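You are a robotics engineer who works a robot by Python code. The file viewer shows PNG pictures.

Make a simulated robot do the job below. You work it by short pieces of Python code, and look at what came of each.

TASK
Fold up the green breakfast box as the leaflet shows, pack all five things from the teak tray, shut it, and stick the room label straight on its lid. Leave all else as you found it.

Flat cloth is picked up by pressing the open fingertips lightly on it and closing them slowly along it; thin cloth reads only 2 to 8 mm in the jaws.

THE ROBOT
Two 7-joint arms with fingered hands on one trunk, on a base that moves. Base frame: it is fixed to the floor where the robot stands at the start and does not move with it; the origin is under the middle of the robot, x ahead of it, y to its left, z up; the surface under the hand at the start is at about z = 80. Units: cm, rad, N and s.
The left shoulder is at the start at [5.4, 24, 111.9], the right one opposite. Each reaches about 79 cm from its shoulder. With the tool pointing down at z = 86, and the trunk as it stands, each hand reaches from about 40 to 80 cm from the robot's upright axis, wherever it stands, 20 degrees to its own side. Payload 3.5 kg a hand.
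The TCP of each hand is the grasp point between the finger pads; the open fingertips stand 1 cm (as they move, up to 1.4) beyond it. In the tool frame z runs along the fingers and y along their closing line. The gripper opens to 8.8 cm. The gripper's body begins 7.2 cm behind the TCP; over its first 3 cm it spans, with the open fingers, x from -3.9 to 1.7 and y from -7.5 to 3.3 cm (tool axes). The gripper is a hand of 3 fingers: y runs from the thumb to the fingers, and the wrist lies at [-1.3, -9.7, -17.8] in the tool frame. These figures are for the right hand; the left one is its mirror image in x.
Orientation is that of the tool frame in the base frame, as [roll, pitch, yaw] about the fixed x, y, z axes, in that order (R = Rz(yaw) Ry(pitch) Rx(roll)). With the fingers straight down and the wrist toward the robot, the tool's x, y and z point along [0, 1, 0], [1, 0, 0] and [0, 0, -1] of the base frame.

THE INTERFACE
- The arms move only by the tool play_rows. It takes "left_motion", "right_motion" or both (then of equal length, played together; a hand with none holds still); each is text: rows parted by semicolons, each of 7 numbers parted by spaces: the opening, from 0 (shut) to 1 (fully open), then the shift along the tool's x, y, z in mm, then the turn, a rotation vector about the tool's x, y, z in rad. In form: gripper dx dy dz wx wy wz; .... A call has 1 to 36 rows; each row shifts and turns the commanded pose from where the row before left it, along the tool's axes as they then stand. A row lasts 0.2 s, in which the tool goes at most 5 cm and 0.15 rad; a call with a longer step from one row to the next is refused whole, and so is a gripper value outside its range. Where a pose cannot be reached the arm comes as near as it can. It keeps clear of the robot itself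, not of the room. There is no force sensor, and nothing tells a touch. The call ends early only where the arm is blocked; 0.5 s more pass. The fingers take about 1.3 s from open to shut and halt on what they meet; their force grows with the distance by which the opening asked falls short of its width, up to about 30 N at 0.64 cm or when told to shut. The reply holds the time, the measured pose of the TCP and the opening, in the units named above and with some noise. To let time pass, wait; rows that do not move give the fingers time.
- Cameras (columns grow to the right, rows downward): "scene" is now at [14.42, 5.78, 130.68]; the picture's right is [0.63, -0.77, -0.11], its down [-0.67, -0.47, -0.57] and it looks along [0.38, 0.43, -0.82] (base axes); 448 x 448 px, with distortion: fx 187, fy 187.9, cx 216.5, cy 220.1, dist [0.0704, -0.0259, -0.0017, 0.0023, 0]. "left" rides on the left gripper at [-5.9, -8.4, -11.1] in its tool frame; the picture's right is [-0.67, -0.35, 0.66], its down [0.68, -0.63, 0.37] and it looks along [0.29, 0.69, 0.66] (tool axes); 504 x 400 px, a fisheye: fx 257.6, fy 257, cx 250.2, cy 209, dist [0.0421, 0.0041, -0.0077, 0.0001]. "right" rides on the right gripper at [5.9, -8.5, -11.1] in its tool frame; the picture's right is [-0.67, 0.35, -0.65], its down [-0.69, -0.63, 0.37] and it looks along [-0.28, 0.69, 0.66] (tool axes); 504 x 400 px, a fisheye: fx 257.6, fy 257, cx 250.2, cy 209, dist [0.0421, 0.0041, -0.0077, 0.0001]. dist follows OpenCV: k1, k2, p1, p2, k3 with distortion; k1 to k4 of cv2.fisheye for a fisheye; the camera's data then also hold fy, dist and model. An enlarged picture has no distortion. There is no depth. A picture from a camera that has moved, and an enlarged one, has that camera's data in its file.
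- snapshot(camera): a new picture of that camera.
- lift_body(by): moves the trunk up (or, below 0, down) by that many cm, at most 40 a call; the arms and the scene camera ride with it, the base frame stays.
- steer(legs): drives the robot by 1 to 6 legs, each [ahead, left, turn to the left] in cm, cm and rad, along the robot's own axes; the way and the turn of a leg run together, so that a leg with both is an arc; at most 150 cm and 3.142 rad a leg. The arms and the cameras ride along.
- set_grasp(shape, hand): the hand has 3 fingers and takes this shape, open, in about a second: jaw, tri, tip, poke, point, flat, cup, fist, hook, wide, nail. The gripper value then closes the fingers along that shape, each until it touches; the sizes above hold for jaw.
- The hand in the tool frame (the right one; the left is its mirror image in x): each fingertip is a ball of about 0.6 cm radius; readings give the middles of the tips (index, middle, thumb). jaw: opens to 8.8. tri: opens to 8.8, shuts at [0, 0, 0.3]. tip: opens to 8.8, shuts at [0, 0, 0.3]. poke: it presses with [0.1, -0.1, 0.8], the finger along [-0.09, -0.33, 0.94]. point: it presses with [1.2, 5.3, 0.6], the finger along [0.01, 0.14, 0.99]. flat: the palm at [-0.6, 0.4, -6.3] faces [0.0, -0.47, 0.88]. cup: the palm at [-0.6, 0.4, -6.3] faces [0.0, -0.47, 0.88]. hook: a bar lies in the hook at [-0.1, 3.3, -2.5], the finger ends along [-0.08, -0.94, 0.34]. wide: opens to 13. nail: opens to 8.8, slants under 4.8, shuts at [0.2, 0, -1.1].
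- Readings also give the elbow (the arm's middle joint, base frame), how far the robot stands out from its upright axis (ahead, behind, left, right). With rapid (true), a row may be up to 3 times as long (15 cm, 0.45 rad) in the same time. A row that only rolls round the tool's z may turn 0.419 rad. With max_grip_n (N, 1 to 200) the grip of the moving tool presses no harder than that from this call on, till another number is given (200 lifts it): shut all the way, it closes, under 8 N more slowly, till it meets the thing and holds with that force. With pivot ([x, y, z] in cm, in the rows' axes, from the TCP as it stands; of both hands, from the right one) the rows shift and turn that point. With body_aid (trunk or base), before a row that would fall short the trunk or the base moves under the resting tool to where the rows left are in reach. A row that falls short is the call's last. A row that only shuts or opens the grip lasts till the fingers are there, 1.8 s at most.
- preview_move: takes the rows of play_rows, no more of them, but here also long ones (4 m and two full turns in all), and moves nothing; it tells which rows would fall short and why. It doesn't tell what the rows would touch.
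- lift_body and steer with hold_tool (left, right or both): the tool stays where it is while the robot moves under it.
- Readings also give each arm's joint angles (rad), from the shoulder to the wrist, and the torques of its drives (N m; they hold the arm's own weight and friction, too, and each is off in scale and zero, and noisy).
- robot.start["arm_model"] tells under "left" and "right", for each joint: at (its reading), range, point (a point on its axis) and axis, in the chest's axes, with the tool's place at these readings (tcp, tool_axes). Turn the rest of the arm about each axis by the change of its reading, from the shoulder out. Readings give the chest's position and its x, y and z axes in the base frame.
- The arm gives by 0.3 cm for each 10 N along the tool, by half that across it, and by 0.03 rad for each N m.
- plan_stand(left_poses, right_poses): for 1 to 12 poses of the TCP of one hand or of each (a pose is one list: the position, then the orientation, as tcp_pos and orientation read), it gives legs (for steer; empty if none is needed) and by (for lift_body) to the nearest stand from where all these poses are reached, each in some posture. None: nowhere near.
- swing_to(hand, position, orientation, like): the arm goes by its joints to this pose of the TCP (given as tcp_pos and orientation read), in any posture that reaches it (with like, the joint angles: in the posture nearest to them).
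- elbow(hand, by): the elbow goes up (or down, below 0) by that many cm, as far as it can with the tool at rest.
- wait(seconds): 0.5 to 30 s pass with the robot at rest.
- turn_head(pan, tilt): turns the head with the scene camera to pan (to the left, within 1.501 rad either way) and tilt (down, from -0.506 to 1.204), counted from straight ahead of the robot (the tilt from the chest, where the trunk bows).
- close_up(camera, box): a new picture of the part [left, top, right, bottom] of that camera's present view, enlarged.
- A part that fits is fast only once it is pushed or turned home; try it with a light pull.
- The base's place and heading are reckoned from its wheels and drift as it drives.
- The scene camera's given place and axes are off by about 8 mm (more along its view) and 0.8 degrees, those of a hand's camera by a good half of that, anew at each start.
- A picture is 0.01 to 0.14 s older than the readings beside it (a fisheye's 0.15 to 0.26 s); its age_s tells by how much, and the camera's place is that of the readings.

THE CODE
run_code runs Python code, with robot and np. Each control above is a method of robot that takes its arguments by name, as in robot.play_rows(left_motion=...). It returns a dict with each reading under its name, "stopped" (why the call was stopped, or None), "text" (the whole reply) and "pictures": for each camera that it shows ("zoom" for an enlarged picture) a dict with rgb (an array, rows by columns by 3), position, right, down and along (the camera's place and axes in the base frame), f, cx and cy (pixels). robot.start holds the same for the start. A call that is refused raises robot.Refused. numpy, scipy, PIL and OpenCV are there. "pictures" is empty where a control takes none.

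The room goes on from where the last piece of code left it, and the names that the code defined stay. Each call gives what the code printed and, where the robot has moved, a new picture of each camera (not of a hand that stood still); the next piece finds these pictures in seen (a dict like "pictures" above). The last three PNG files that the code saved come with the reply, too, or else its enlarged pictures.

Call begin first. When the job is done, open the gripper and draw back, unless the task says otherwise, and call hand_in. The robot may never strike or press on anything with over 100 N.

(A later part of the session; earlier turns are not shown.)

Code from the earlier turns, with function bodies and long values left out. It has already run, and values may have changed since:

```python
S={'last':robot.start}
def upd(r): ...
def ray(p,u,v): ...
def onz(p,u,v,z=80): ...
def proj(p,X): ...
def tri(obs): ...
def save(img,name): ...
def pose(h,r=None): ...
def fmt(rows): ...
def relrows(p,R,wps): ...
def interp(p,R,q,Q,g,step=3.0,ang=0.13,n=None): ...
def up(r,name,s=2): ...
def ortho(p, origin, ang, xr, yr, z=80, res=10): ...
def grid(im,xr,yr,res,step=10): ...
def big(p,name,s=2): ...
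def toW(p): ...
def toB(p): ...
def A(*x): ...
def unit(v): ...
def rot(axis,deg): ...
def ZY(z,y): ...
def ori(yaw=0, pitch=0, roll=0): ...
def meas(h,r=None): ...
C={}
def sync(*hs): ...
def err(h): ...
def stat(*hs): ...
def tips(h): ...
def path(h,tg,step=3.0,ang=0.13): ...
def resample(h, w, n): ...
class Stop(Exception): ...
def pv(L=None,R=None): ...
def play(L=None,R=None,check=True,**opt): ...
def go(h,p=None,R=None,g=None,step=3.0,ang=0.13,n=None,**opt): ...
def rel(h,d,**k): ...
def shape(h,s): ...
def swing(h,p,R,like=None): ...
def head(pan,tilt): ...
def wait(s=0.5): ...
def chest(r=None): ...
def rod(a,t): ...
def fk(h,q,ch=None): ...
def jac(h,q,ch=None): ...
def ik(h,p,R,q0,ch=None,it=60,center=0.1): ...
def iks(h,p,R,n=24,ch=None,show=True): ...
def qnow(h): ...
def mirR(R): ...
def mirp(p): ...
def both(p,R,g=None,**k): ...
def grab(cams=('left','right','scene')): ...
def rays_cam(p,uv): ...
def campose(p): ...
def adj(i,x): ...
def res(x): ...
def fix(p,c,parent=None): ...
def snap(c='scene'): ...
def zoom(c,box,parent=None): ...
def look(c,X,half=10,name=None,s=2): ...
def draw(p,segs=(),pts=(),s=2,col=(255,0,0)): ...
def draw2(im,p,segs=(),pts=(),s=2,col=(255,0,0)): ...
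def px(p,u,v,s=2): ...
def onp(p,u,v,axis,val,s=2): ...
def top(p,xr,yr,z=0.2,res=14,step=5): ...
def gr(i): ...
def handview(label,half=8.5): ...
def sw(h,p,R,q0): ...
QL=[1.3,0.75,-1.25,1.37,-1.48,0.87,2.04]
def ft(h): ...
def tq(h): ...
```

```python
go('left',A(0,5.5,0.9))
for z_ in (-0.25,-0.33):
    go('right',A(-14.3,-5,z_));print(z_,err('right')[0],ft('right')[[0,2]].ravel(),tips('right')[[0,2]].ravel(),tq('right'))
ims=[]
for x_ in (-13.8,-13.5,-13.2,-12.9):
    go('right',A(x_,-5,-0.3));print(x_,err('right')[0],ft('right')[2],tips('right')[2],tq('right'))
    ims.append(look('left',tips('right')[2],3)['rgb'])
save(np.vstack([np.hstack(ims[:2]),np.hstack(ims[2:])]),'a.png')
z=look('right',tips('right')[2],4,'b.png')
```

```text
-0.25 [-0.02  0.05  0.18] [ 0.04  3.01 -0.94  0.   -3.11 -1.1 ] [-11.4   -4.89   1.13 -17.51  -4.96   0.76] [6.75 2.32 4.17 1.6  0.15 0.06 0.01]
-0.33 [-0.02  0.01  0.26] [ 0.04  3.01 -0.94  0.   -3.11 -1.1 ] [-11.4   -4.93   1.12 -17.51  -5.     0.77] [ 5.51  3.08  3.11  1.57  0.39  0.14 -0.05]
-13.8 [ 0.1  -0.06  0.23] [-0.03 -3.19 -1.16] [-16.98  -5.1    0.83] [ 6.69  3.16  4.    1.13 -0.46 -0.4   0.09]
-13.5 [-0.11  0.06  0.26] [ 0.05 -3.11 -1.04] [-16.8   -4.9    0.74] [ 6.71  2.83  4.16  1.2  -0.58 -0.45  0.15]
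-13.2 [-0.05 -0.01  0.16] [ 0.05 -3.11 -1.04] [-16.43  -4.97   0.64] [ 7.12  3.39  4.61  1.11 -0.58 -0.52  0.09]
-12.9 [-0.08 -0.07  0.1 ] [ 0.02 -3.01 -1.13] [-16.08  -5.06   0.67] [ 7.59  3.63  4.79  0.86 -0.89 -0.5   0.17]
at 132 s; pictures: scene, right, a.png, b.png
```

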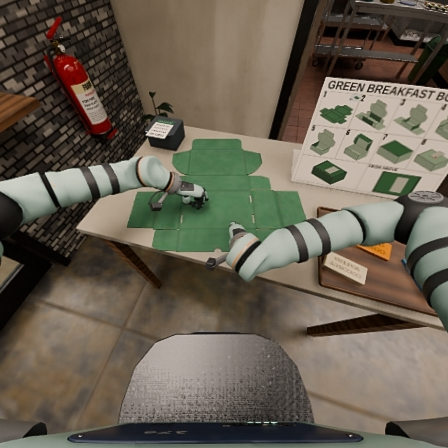

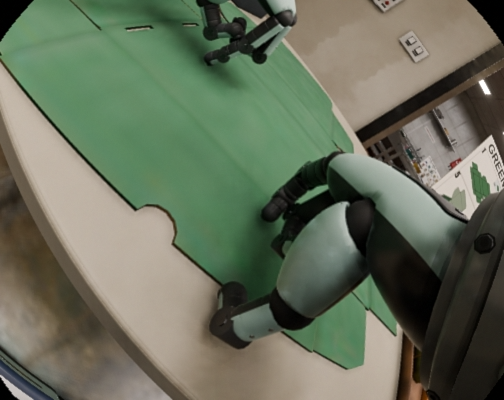

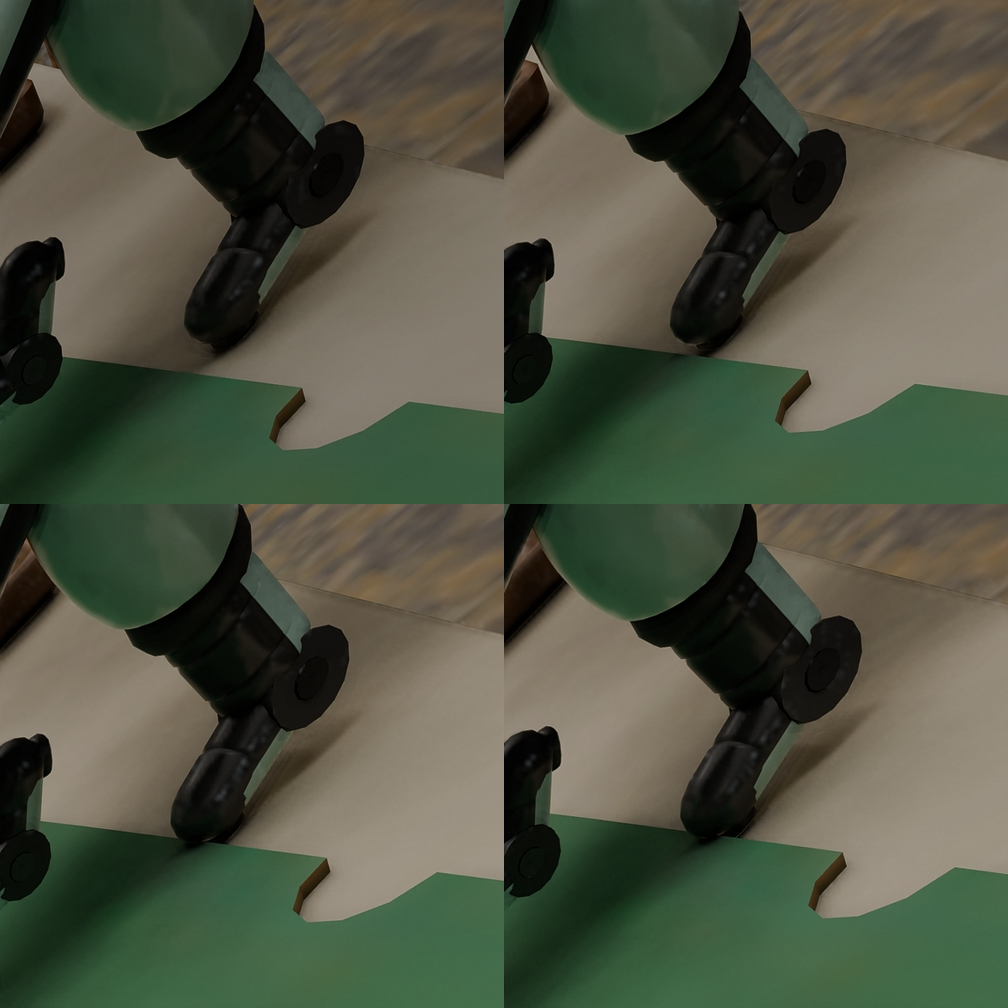

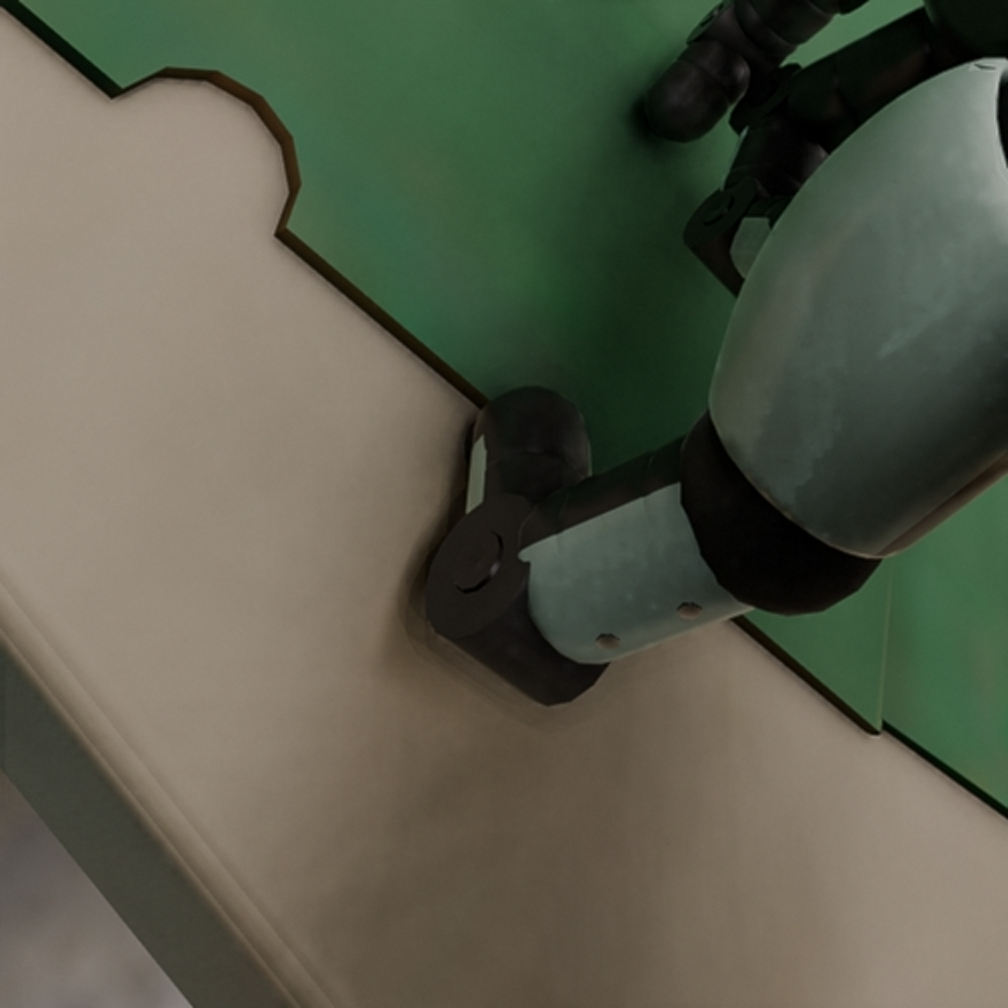

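```python
ims=[look('right',tips('right')[2],4)['rgb']]
for x_,z_ in ((-12.8,0.1),(-12.7,0.5),(-12.55,1.0)):
    go('right',A(x_,-5,z_));print(x_,err('right')[0],ft('right')[2],tips('right')[2],tq('right'))
    ims.append(look('right',tips('right')[2],4)['rgb'])
save(np.vstack([np.hstack(ims[:2]),np.hstack(ims[2:])]),'a.png')
zs=look('scene',A(8,0,0),34)
save(top(zs,(-20,43),(-33,33)),'b.png')
```

```text
-12.8 [-0.01 -0.08 -0.  ] [ 0.08 -3.13 -1.06] [-16.02  -5.     0.89] [ 7.67  3.06  5.51  1.99 -0.9  -0.65  0.21]
-12.7 [ 0.01 -0.07 -0.04] [-0.01 -3.08 -1.02] [-15.85  -5.09   1.21] [ 7.75  2.86  4.91  2.11 -0.6  -0.42  0.14]
-12.55 [-0.06 -0.05 -0.06] [-0.01 -3.08 -1.02] [-15.77  -5.06   1.68] [ 7.68  2.7   5.2   1.95 -0.54 -0.4   0.13]
at 134 s; pictures: scene, right, a.png, b.png
```

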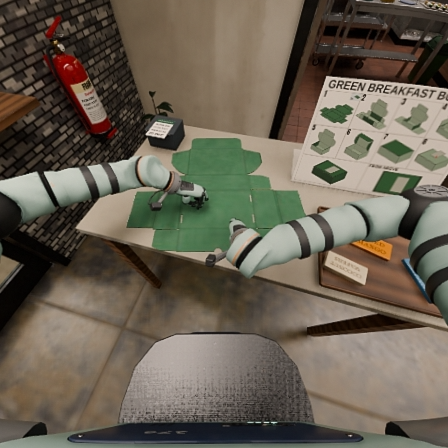

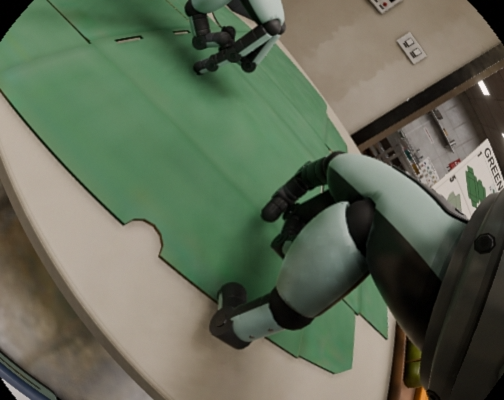

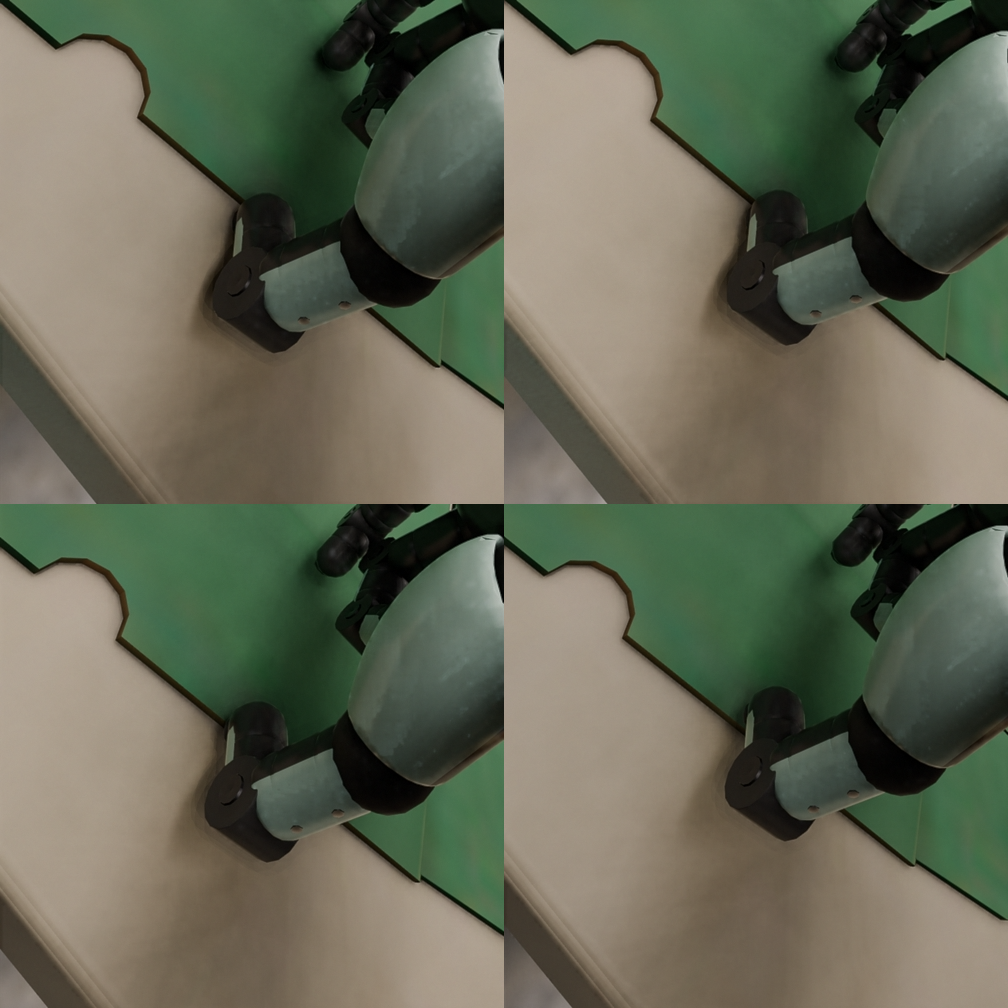

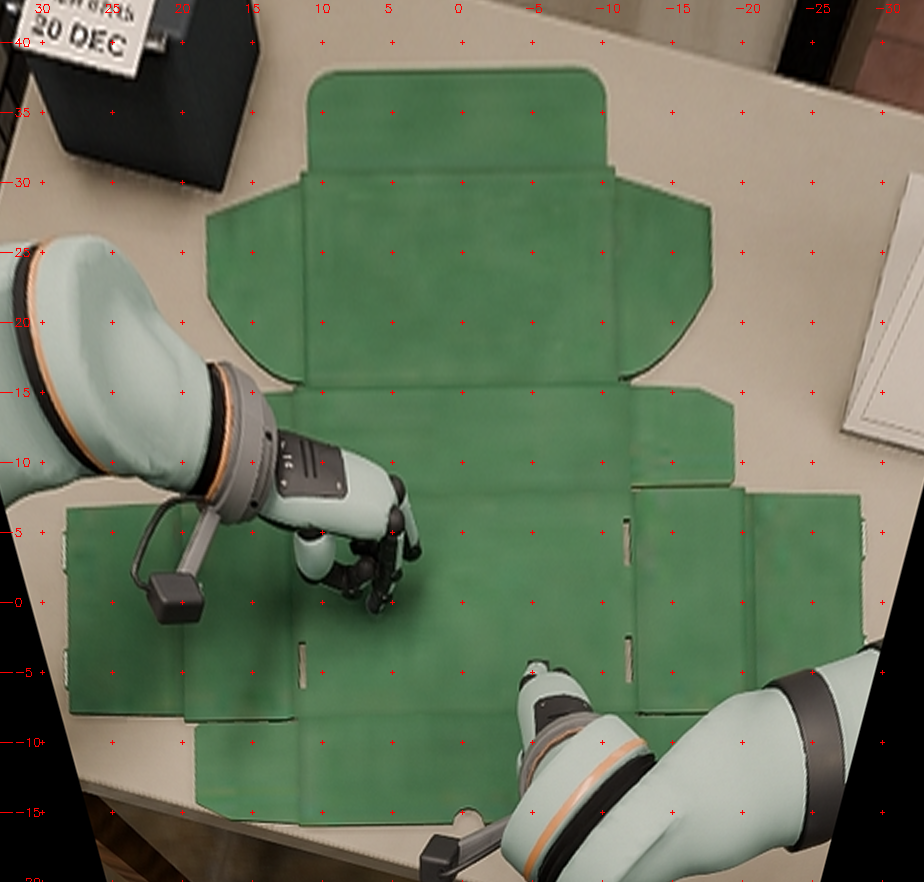

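```python
play(L=path('left',[(A(0,5.5,4),None)]),R=path('right',[(A(-14.3,-4,2),None)]))
shape('left','jaw');wait(0.6)
go('left',A(2,-2,3),ori(-90,1))
go('left',A(2,-2,1.5));t0=tq('left');print(ft('left').ravel(),t0)
for z_ in (1.1,0.9,0.7,0.55):
    go('left',A(2,-2,z_));print(z_,err('left')[0],ft('left').ravel(),tips('left')[:,2],tq('left')-t0)
go('right',A(-14.0,-4,0.3));t1=tq('right')
go('right',A(-13.8,-4,-0.3))
ims=[]
for x_ in (-13.2,-12.9,-12.7,-12.5):
    go('right',A(x_,-4,-0.3));print(x_,err('right')[0],ft('right')[2],tips('right')[2],tq('right')-t1)
    ims.append(look('right',tips('right')[2],4)['rgb'])
save(np.vstack([np.hstack(ims[:2]),np.hstack(ims[2:])]),'a.png')
z=look('left',tips('right')[2],3,'b.png')
```

```text
[-0.47  4.93  0.18  0.86  4.97  0.25  0.   -5.05  0.08] [23.08  4.17  4.43 -0.08  0.35 -0.07  0.06]
1.1 [0.12 0.08 0.01] [-0.47  4.93  0.18  0.86  4.97  0.25  0.   -5.05  0.08] [1.03 0.96 0.93] [-1.16 -0.33  0.   -0.11 -0.08 -0.03 -0.06]
0.9 [0.08 0.06 0.18] [-0.47  4.93  0.18  0.86  4.97  0.25  0.   -5.05  0.08] [1.01 0.94 0.89] [-3.06 -1.25 -0.86 -0.16 -0.25  0.11 -0.03]
0.7 [-0.04  0.04  0.35] [-0.47  4.93  0.18  0.86  4.97  0.25  0.   -5.05  0.08] [0.99 0.92 0.85] [-5.58 -1.91 -1.79 -0.16 -0.54  0.26 -0.04]
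0.55 [-0.03  0.02  0.46] [-0.47  4.93  0.18  0.86  4.97  0.25  0.   -5.05  0.08] [0.96 0.89 0.8 ] [-8.01 -1.54 -2.86  0.29 -1.    0.3  -0.02]
-13.2 [-0.12 -0.09  0.09] [ 0.03 -3.06 -1.12] [-16.46  -4.07   0.66] [-0.75  0.54 -1.31 -1.07  0.48  0.53 -0.01]
-12.9 [-0.24  0.15  0.15] [-0.02 -3.14 -1.17] [-16.36  -3.88   0.76] [-0.61  0.79 -0.89 -1.76  0.06  0.24  0.01]
-12.7 [-0.3  -0.02  0.2 ] [ 0.12 -3.05 -1.08] [-16.12  -3.92   0.73] [-0.24  0.98 -0.56 -1.81  0.02 -0.35  0.05]
-12.5 [-0.26  0.07  0.24] [ 0.13 -3.22 -1.13] [-16.06  -3.81   0.81] [-0.26  2.13 -0.79 -2.87 -0.48 -0.66 -0.06]
at 149 s; pictures: scene, right, left, a.png, b.png
```

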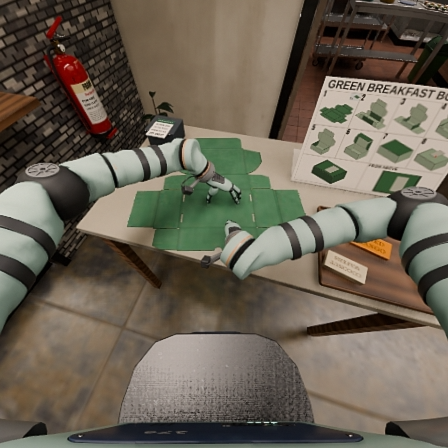

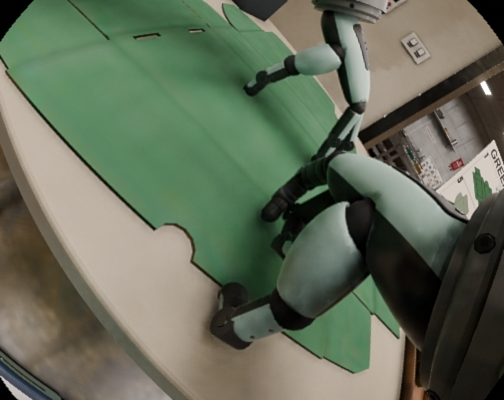

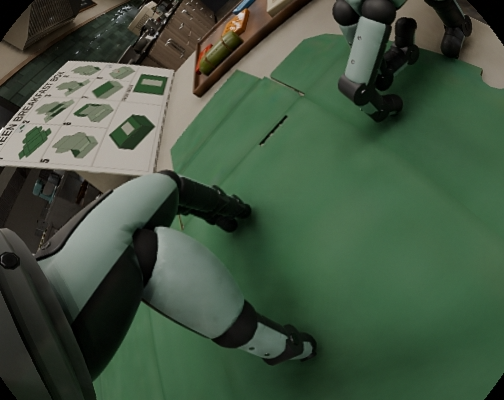

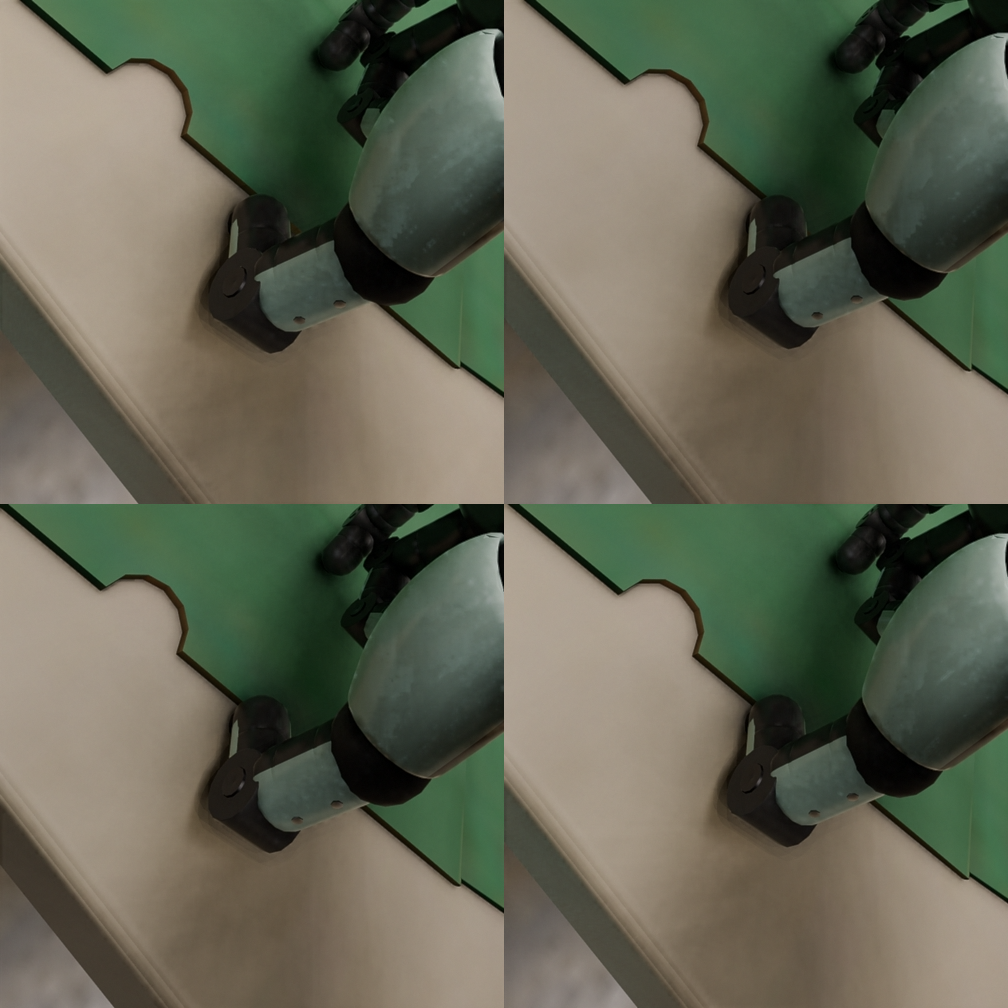

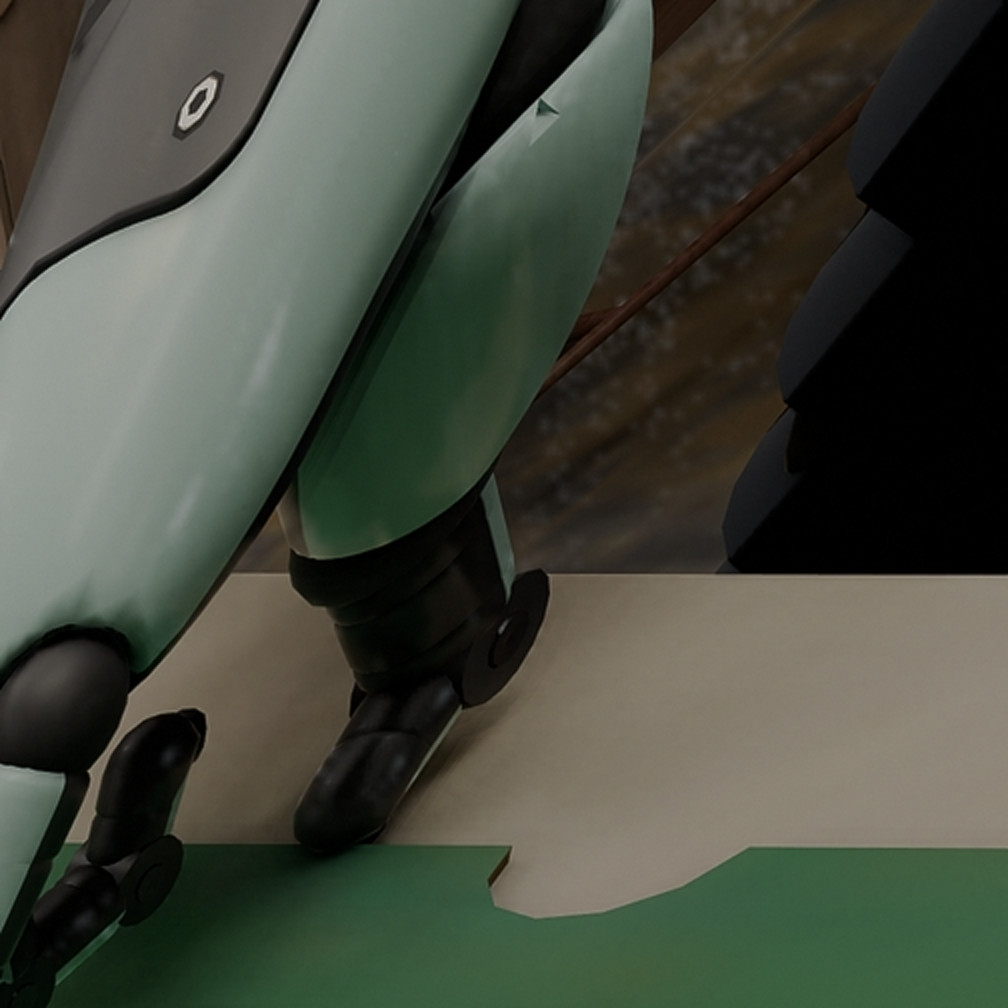

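```python
ims=[]
for x_,z_ in ((-12.5,0.0),(-12.5,0.3),(-12.45,0.7),(-12.4,1.2)):
    go('right',A(x_,-4,z_),n=2);print(x_,err('right')[0],ft('right')[2],tips('right')[2],tq('right')-t1)
    ims.append(look('right',tips('right')[2],5)['rgb'])
save(np.vstack([np.hstack(ims[:2]),np.hstack(ims[2:])]),'a.png')
z=look('left',tips('right')[2],3,'b.png')
```

```text
-12.5 [-0.11 -0.04  0.01] [ 0.01 -3.12 -1.11] [-15.81  -4.03   0.86] [ 0.89  1.26  0.43 -2.07 -0.77 -0.87  0.07]
-12.5 [-0.16  0.11 -0.01] [-0.18 -3.09 -1.1 ] [-15.83  -4.09   1.12] [ 1.63  1.5   1.69 -1.69 -0.97 -1.06  0.14]
-12.45 [-0.21 -0.13 -0.1 ] [-0.12 -3.   -1.19] [-15.75  -4.27   1.53] [ 2.03  1.47  2.09 -1.5  -1.52 -0.86  0.24]
-12.4 [0.01 0.   0.08] [-0.02 -3.04 -1.14] [-15.52  -4.03   2.15] [ 0.63  0.71  0.37  0.24  0.15 -0.09  0.14]
at 158 s; pictures: scene, right, a.png, b.png
```

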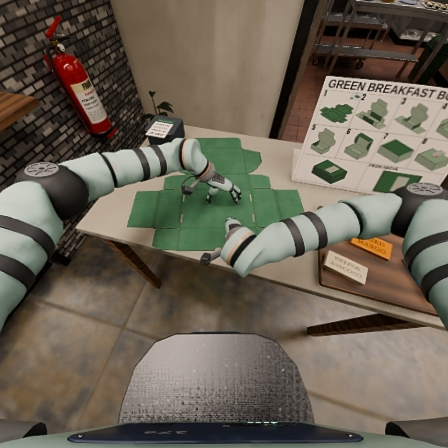

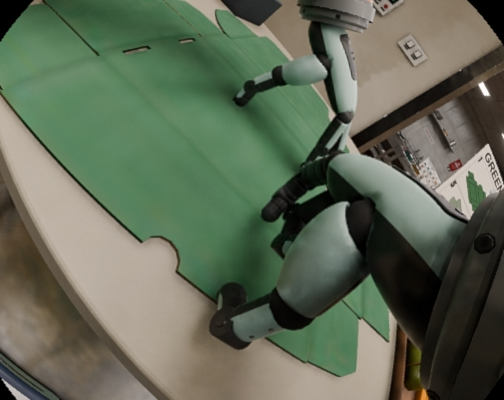

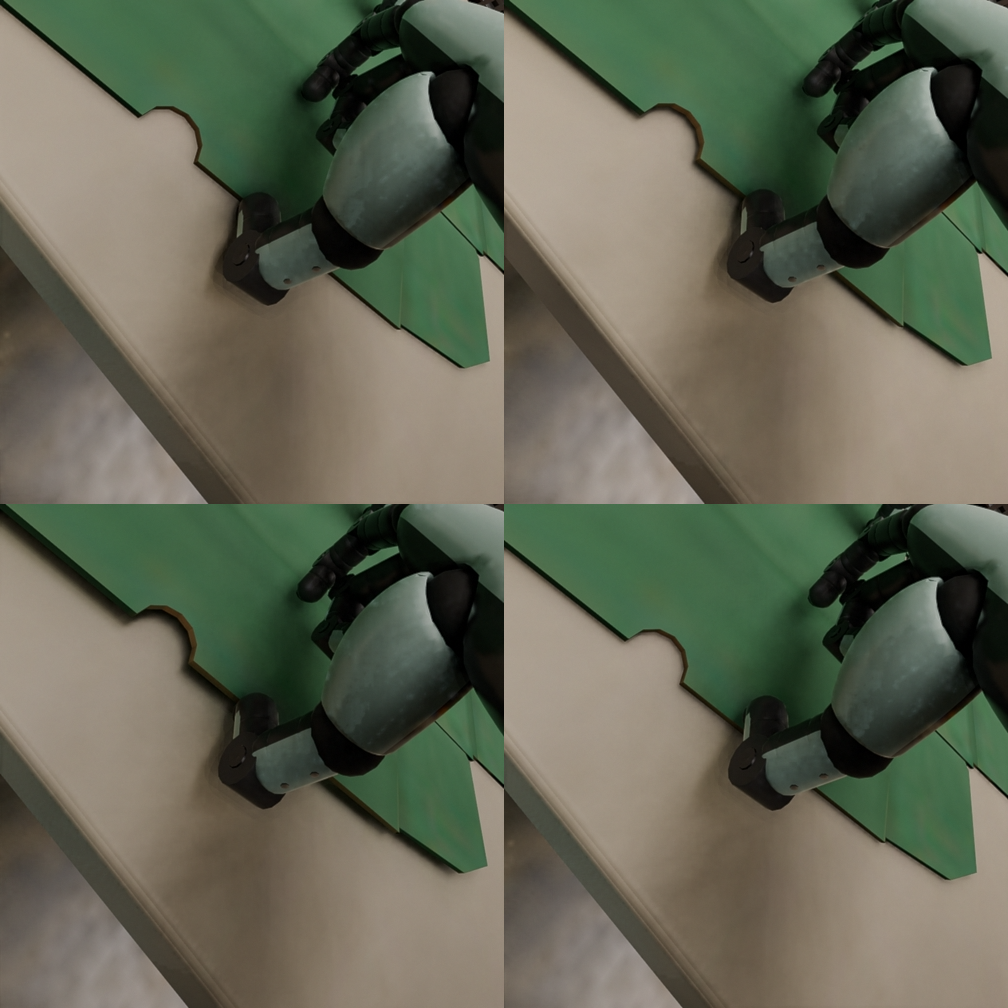

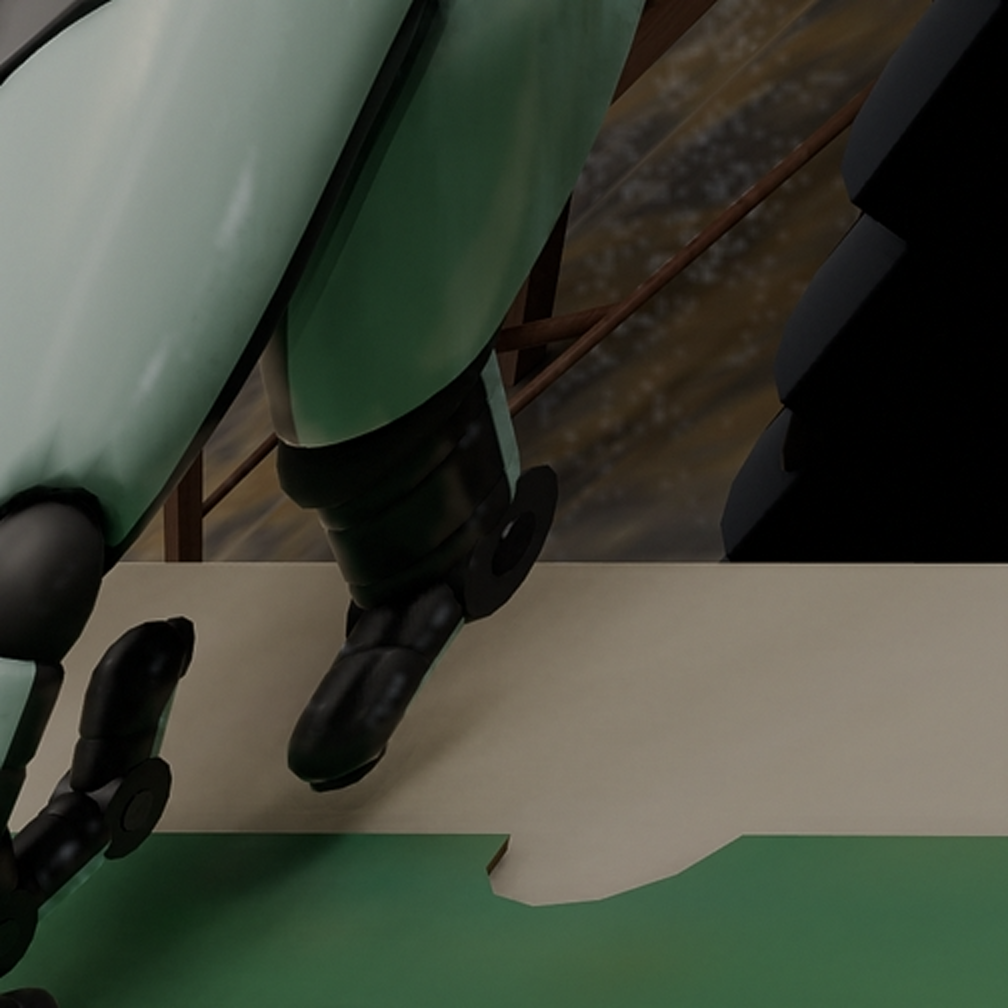

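```python
NAIL=A(0,-2.53,-0.5)
def at(P,R,off): return np.array(P,float)-R@off
Rn=ori(0,5)
xc=-7.85
go('right',A(-14.0,-4,1.0));go('right',A(-13.8,-4,-0.3))
go('right',A(-12.5,-4,-0.28),n=4);print(err('right')[0],tips('right')[2],tq('right')-t1)
P0=C['right'][0]+Rn@NAIL;Lc=xc-P0[0];print(P0,Lc)
tg=[(at(A(xc-(Lc-0.15*min(1,a/15))*np.cos(np.radians(a)),-4,0.1+(Lc-0.15*min(1,a/15))*np.sin(np.radians(a))),Rn,NAIL),Rn,None,1) for a in (3,8,14,21,29,37,45,52)]
play(R=path('right',tg))
print(err('right')[0],tips('right')[2],tq('right')-t1)
z=look('left',tips('right')[2],8,'b.png')
z=look('right',tips('right')[2],6,'a.png')
```

```text
[-0.18  0.06  0.06] [-15.85  -4.     0.57] [-0.49  1.31 -0.66 -1.63 -0.09  0.    0.  ]
[-15.06  -4.    -0.  ] 7.2139504575459465
[0.   0.05 0.14] [-12.78  -3.88   6.43] [ 0.71  0.05  0.83 -1.04 -0.06 -0.03  0.03]
at 167 s; pictures: scene, right, b.png, a.png
```

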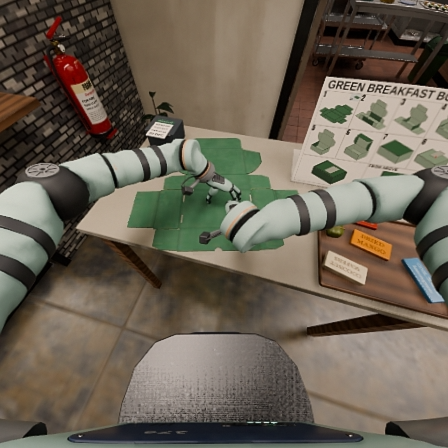

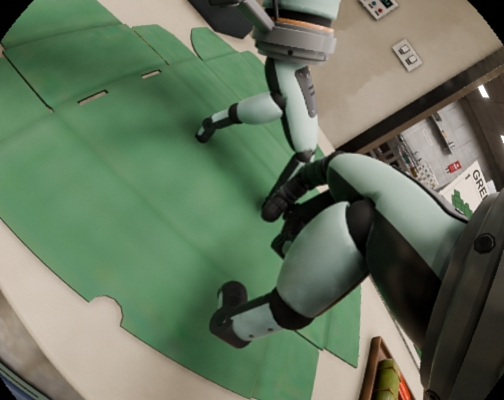

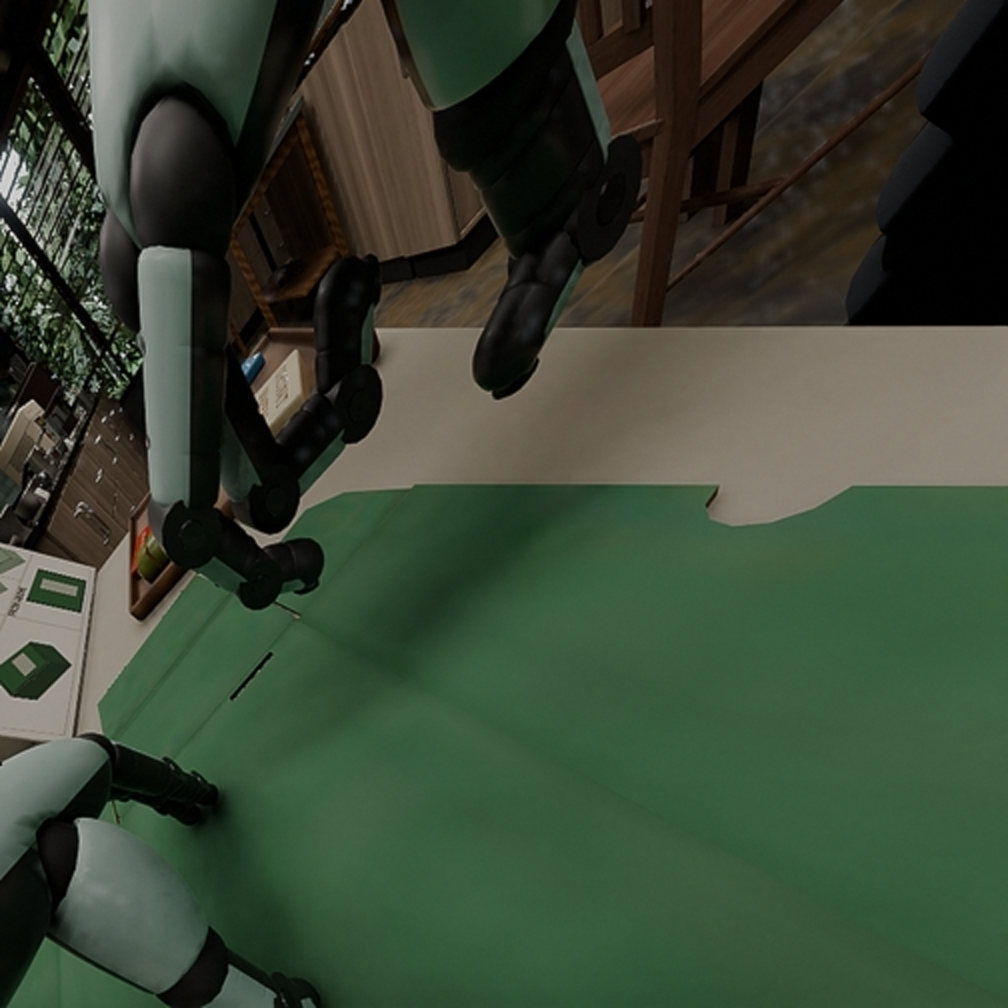

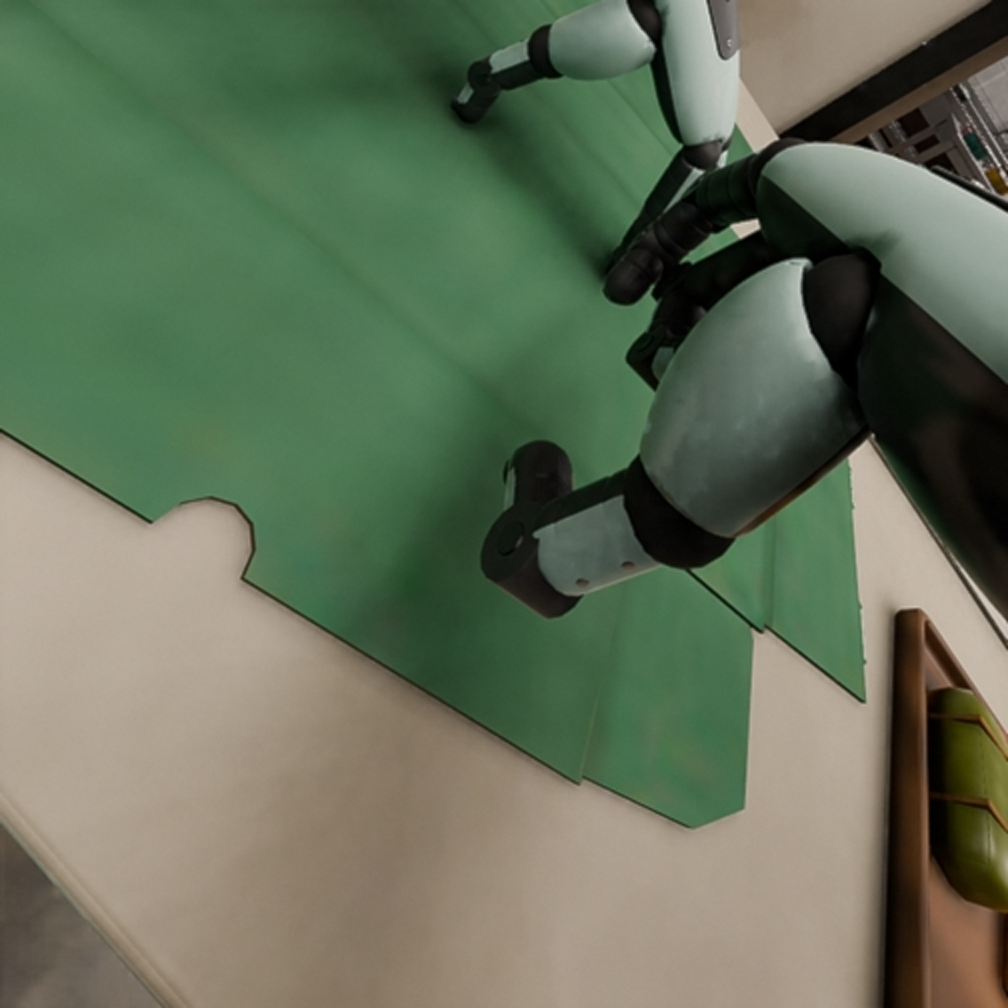

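```python
def force(h,dt,q=None,off=A(0,0,0)):
    p,R,J,_=jac(h,qnow(h) if q is None else q);r=R@off
    Jv=(J[:3]+np.cross(J[3:].T,r).T)/100
    w=1/np.array([.5,.5,.4,.4,.2,.2,.1])
    return np.linalg.lstsq((Jv.T*SG[h][:,None])*w[:,None],np.array(dt)*w,rcond=None)[0]
SG={'left':np.ones(7),'right':np.ones(7)}
print('left press',force('left',[-8.01,-1.54,-2.86,0.29,-1.,0.3,-0.02]))
qq=ik('right',A(-12.5,-4,0),Rn,qnow('right'),center=0)[0]
for d in ([-0.26,2.13,-0.79,-2.87,-0.48,-0.66,-0.06],[0.89,1.26,0.43,-2.07,-0.77,-0.87,0.07],[1.63,1.5,1.69,-1.69,-0.97,-1.06,0.14],[2.03,1.47,2.09,-1.5,-1.52,-0.86,0.24],[0.63,0.71,0.37,0.24,0.15,-0.09,0.14],[-0.49,1.31,-0.66,-1.63,-0.09,0,0]):
    print(force('right',d,qq,NAIL))
zs=look('scene',A(8,0,0),34)
save(top(zs,(-20,43),(-33,33)),'b.png')
pr=snap('right');save(top(pr,(-20,-2),(-22,12),res=30,step=2),'a.png')
```

```text
left press [ -0.79  -0.91 -13.08]
[ 6.66 -1.33 -5.65]
[ 5.98 -0.24 -1.64]
[ 5.81 -0.38  1.84]
[7.   1.48 1.93]
[-0.47 -0.81  1.97]
[ 3.52 -0.1  -4.6 ]
at 171 s; pictures: b.png, a.png
```

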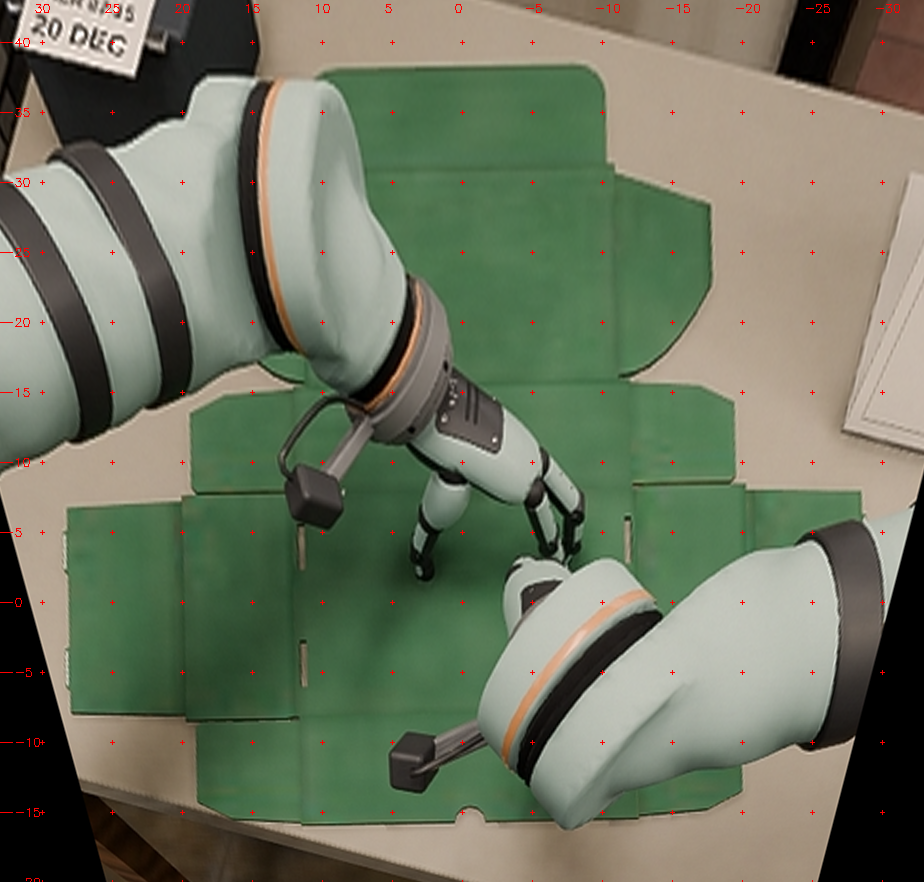

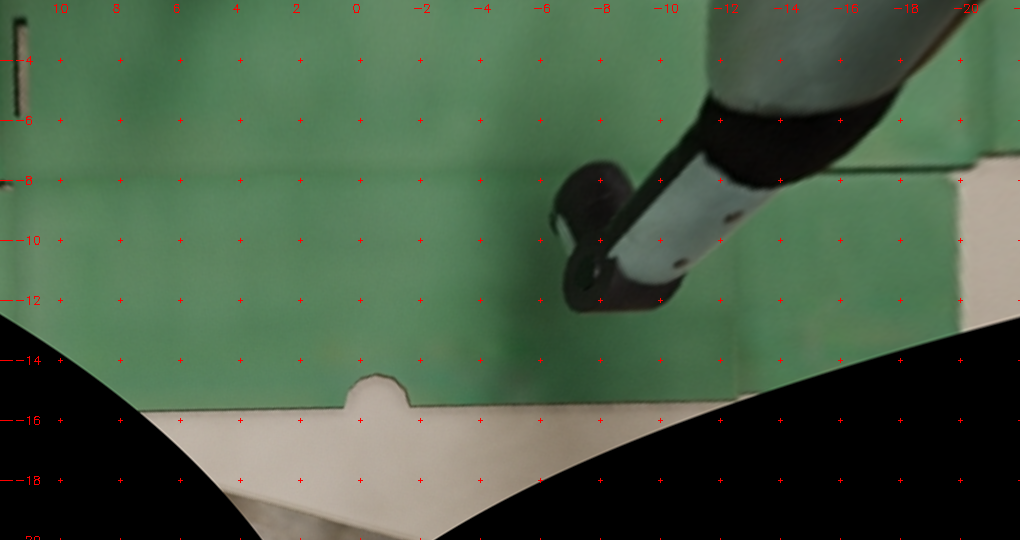

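```python
go('left',A(2,-2,0.4))
go('right',A(-14.0,-4,1.0));t1=tq('right');go('right',A(-13.5,-4,-0.22))
x_=-12.8
while x_<-11.6:
    go('right',A(x_,-4,-0.22),check=False);f=force('right',tq('right')-t1,off=NAIL);print(x_,f,err('right')[0],tips('right')[2])
    if f[0]>10: break
    x_+=0.2
xc=-7.55
P0=C['right'][0]+Rn@NAIL;Lc=xc-P0[0];print(P0,Lc)
def arc(al): return [(at(A(xc-Lc*np.cos(np.radians(a)),-4,0.1+Lc*np.sin(np.radians(a))),Rn,NAIL),Rn,None,1) for a in al]
play(R=path('right',arc((2,5,9,14,20,26))),check=False)
print(err('right')[0],tips('right')[2],force('right',tq('right')-t1,off=NAIL))
z=look('left',tips('right')[2],8,'b.png')
z=look('right',tips('right')[2],6,'a.png')
```

```text
-12.8 [ 1.88 -1.16 -3.63] [-0.32 -0.07  0.16] [-16.33  -4.11   0.8 ]
-12.600000000000001 [ 2.17 -0.06 -3.44] [-0.14 -0.04 -0.03] [-15.95  -4.07   0.6 ]
-12.400000000000002 [ 5.13  1.46 -4.39] [-0.07 -0.02  0.1 ] [-15.68  -4.06   0.73]
-12.200000000000003 [ 8.02  0.51 -3.97] [-0.22  0.    0.11] [-15.76  -4.     0.71]
-12.000000000000004 [11.3   0.7  -4.42] [-0.38  0.03  0.2 ] [-15.72  -3.98   0.8 ]
[-14.56  -4.     0.06] 7.01395045754595
[ 0.05  0.02 -0.02] [-14.28  -3.93   3.68] [ 0.15 -0.99  1.45]
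at 182 s; pictures: scene, right, b.png, a.png
```

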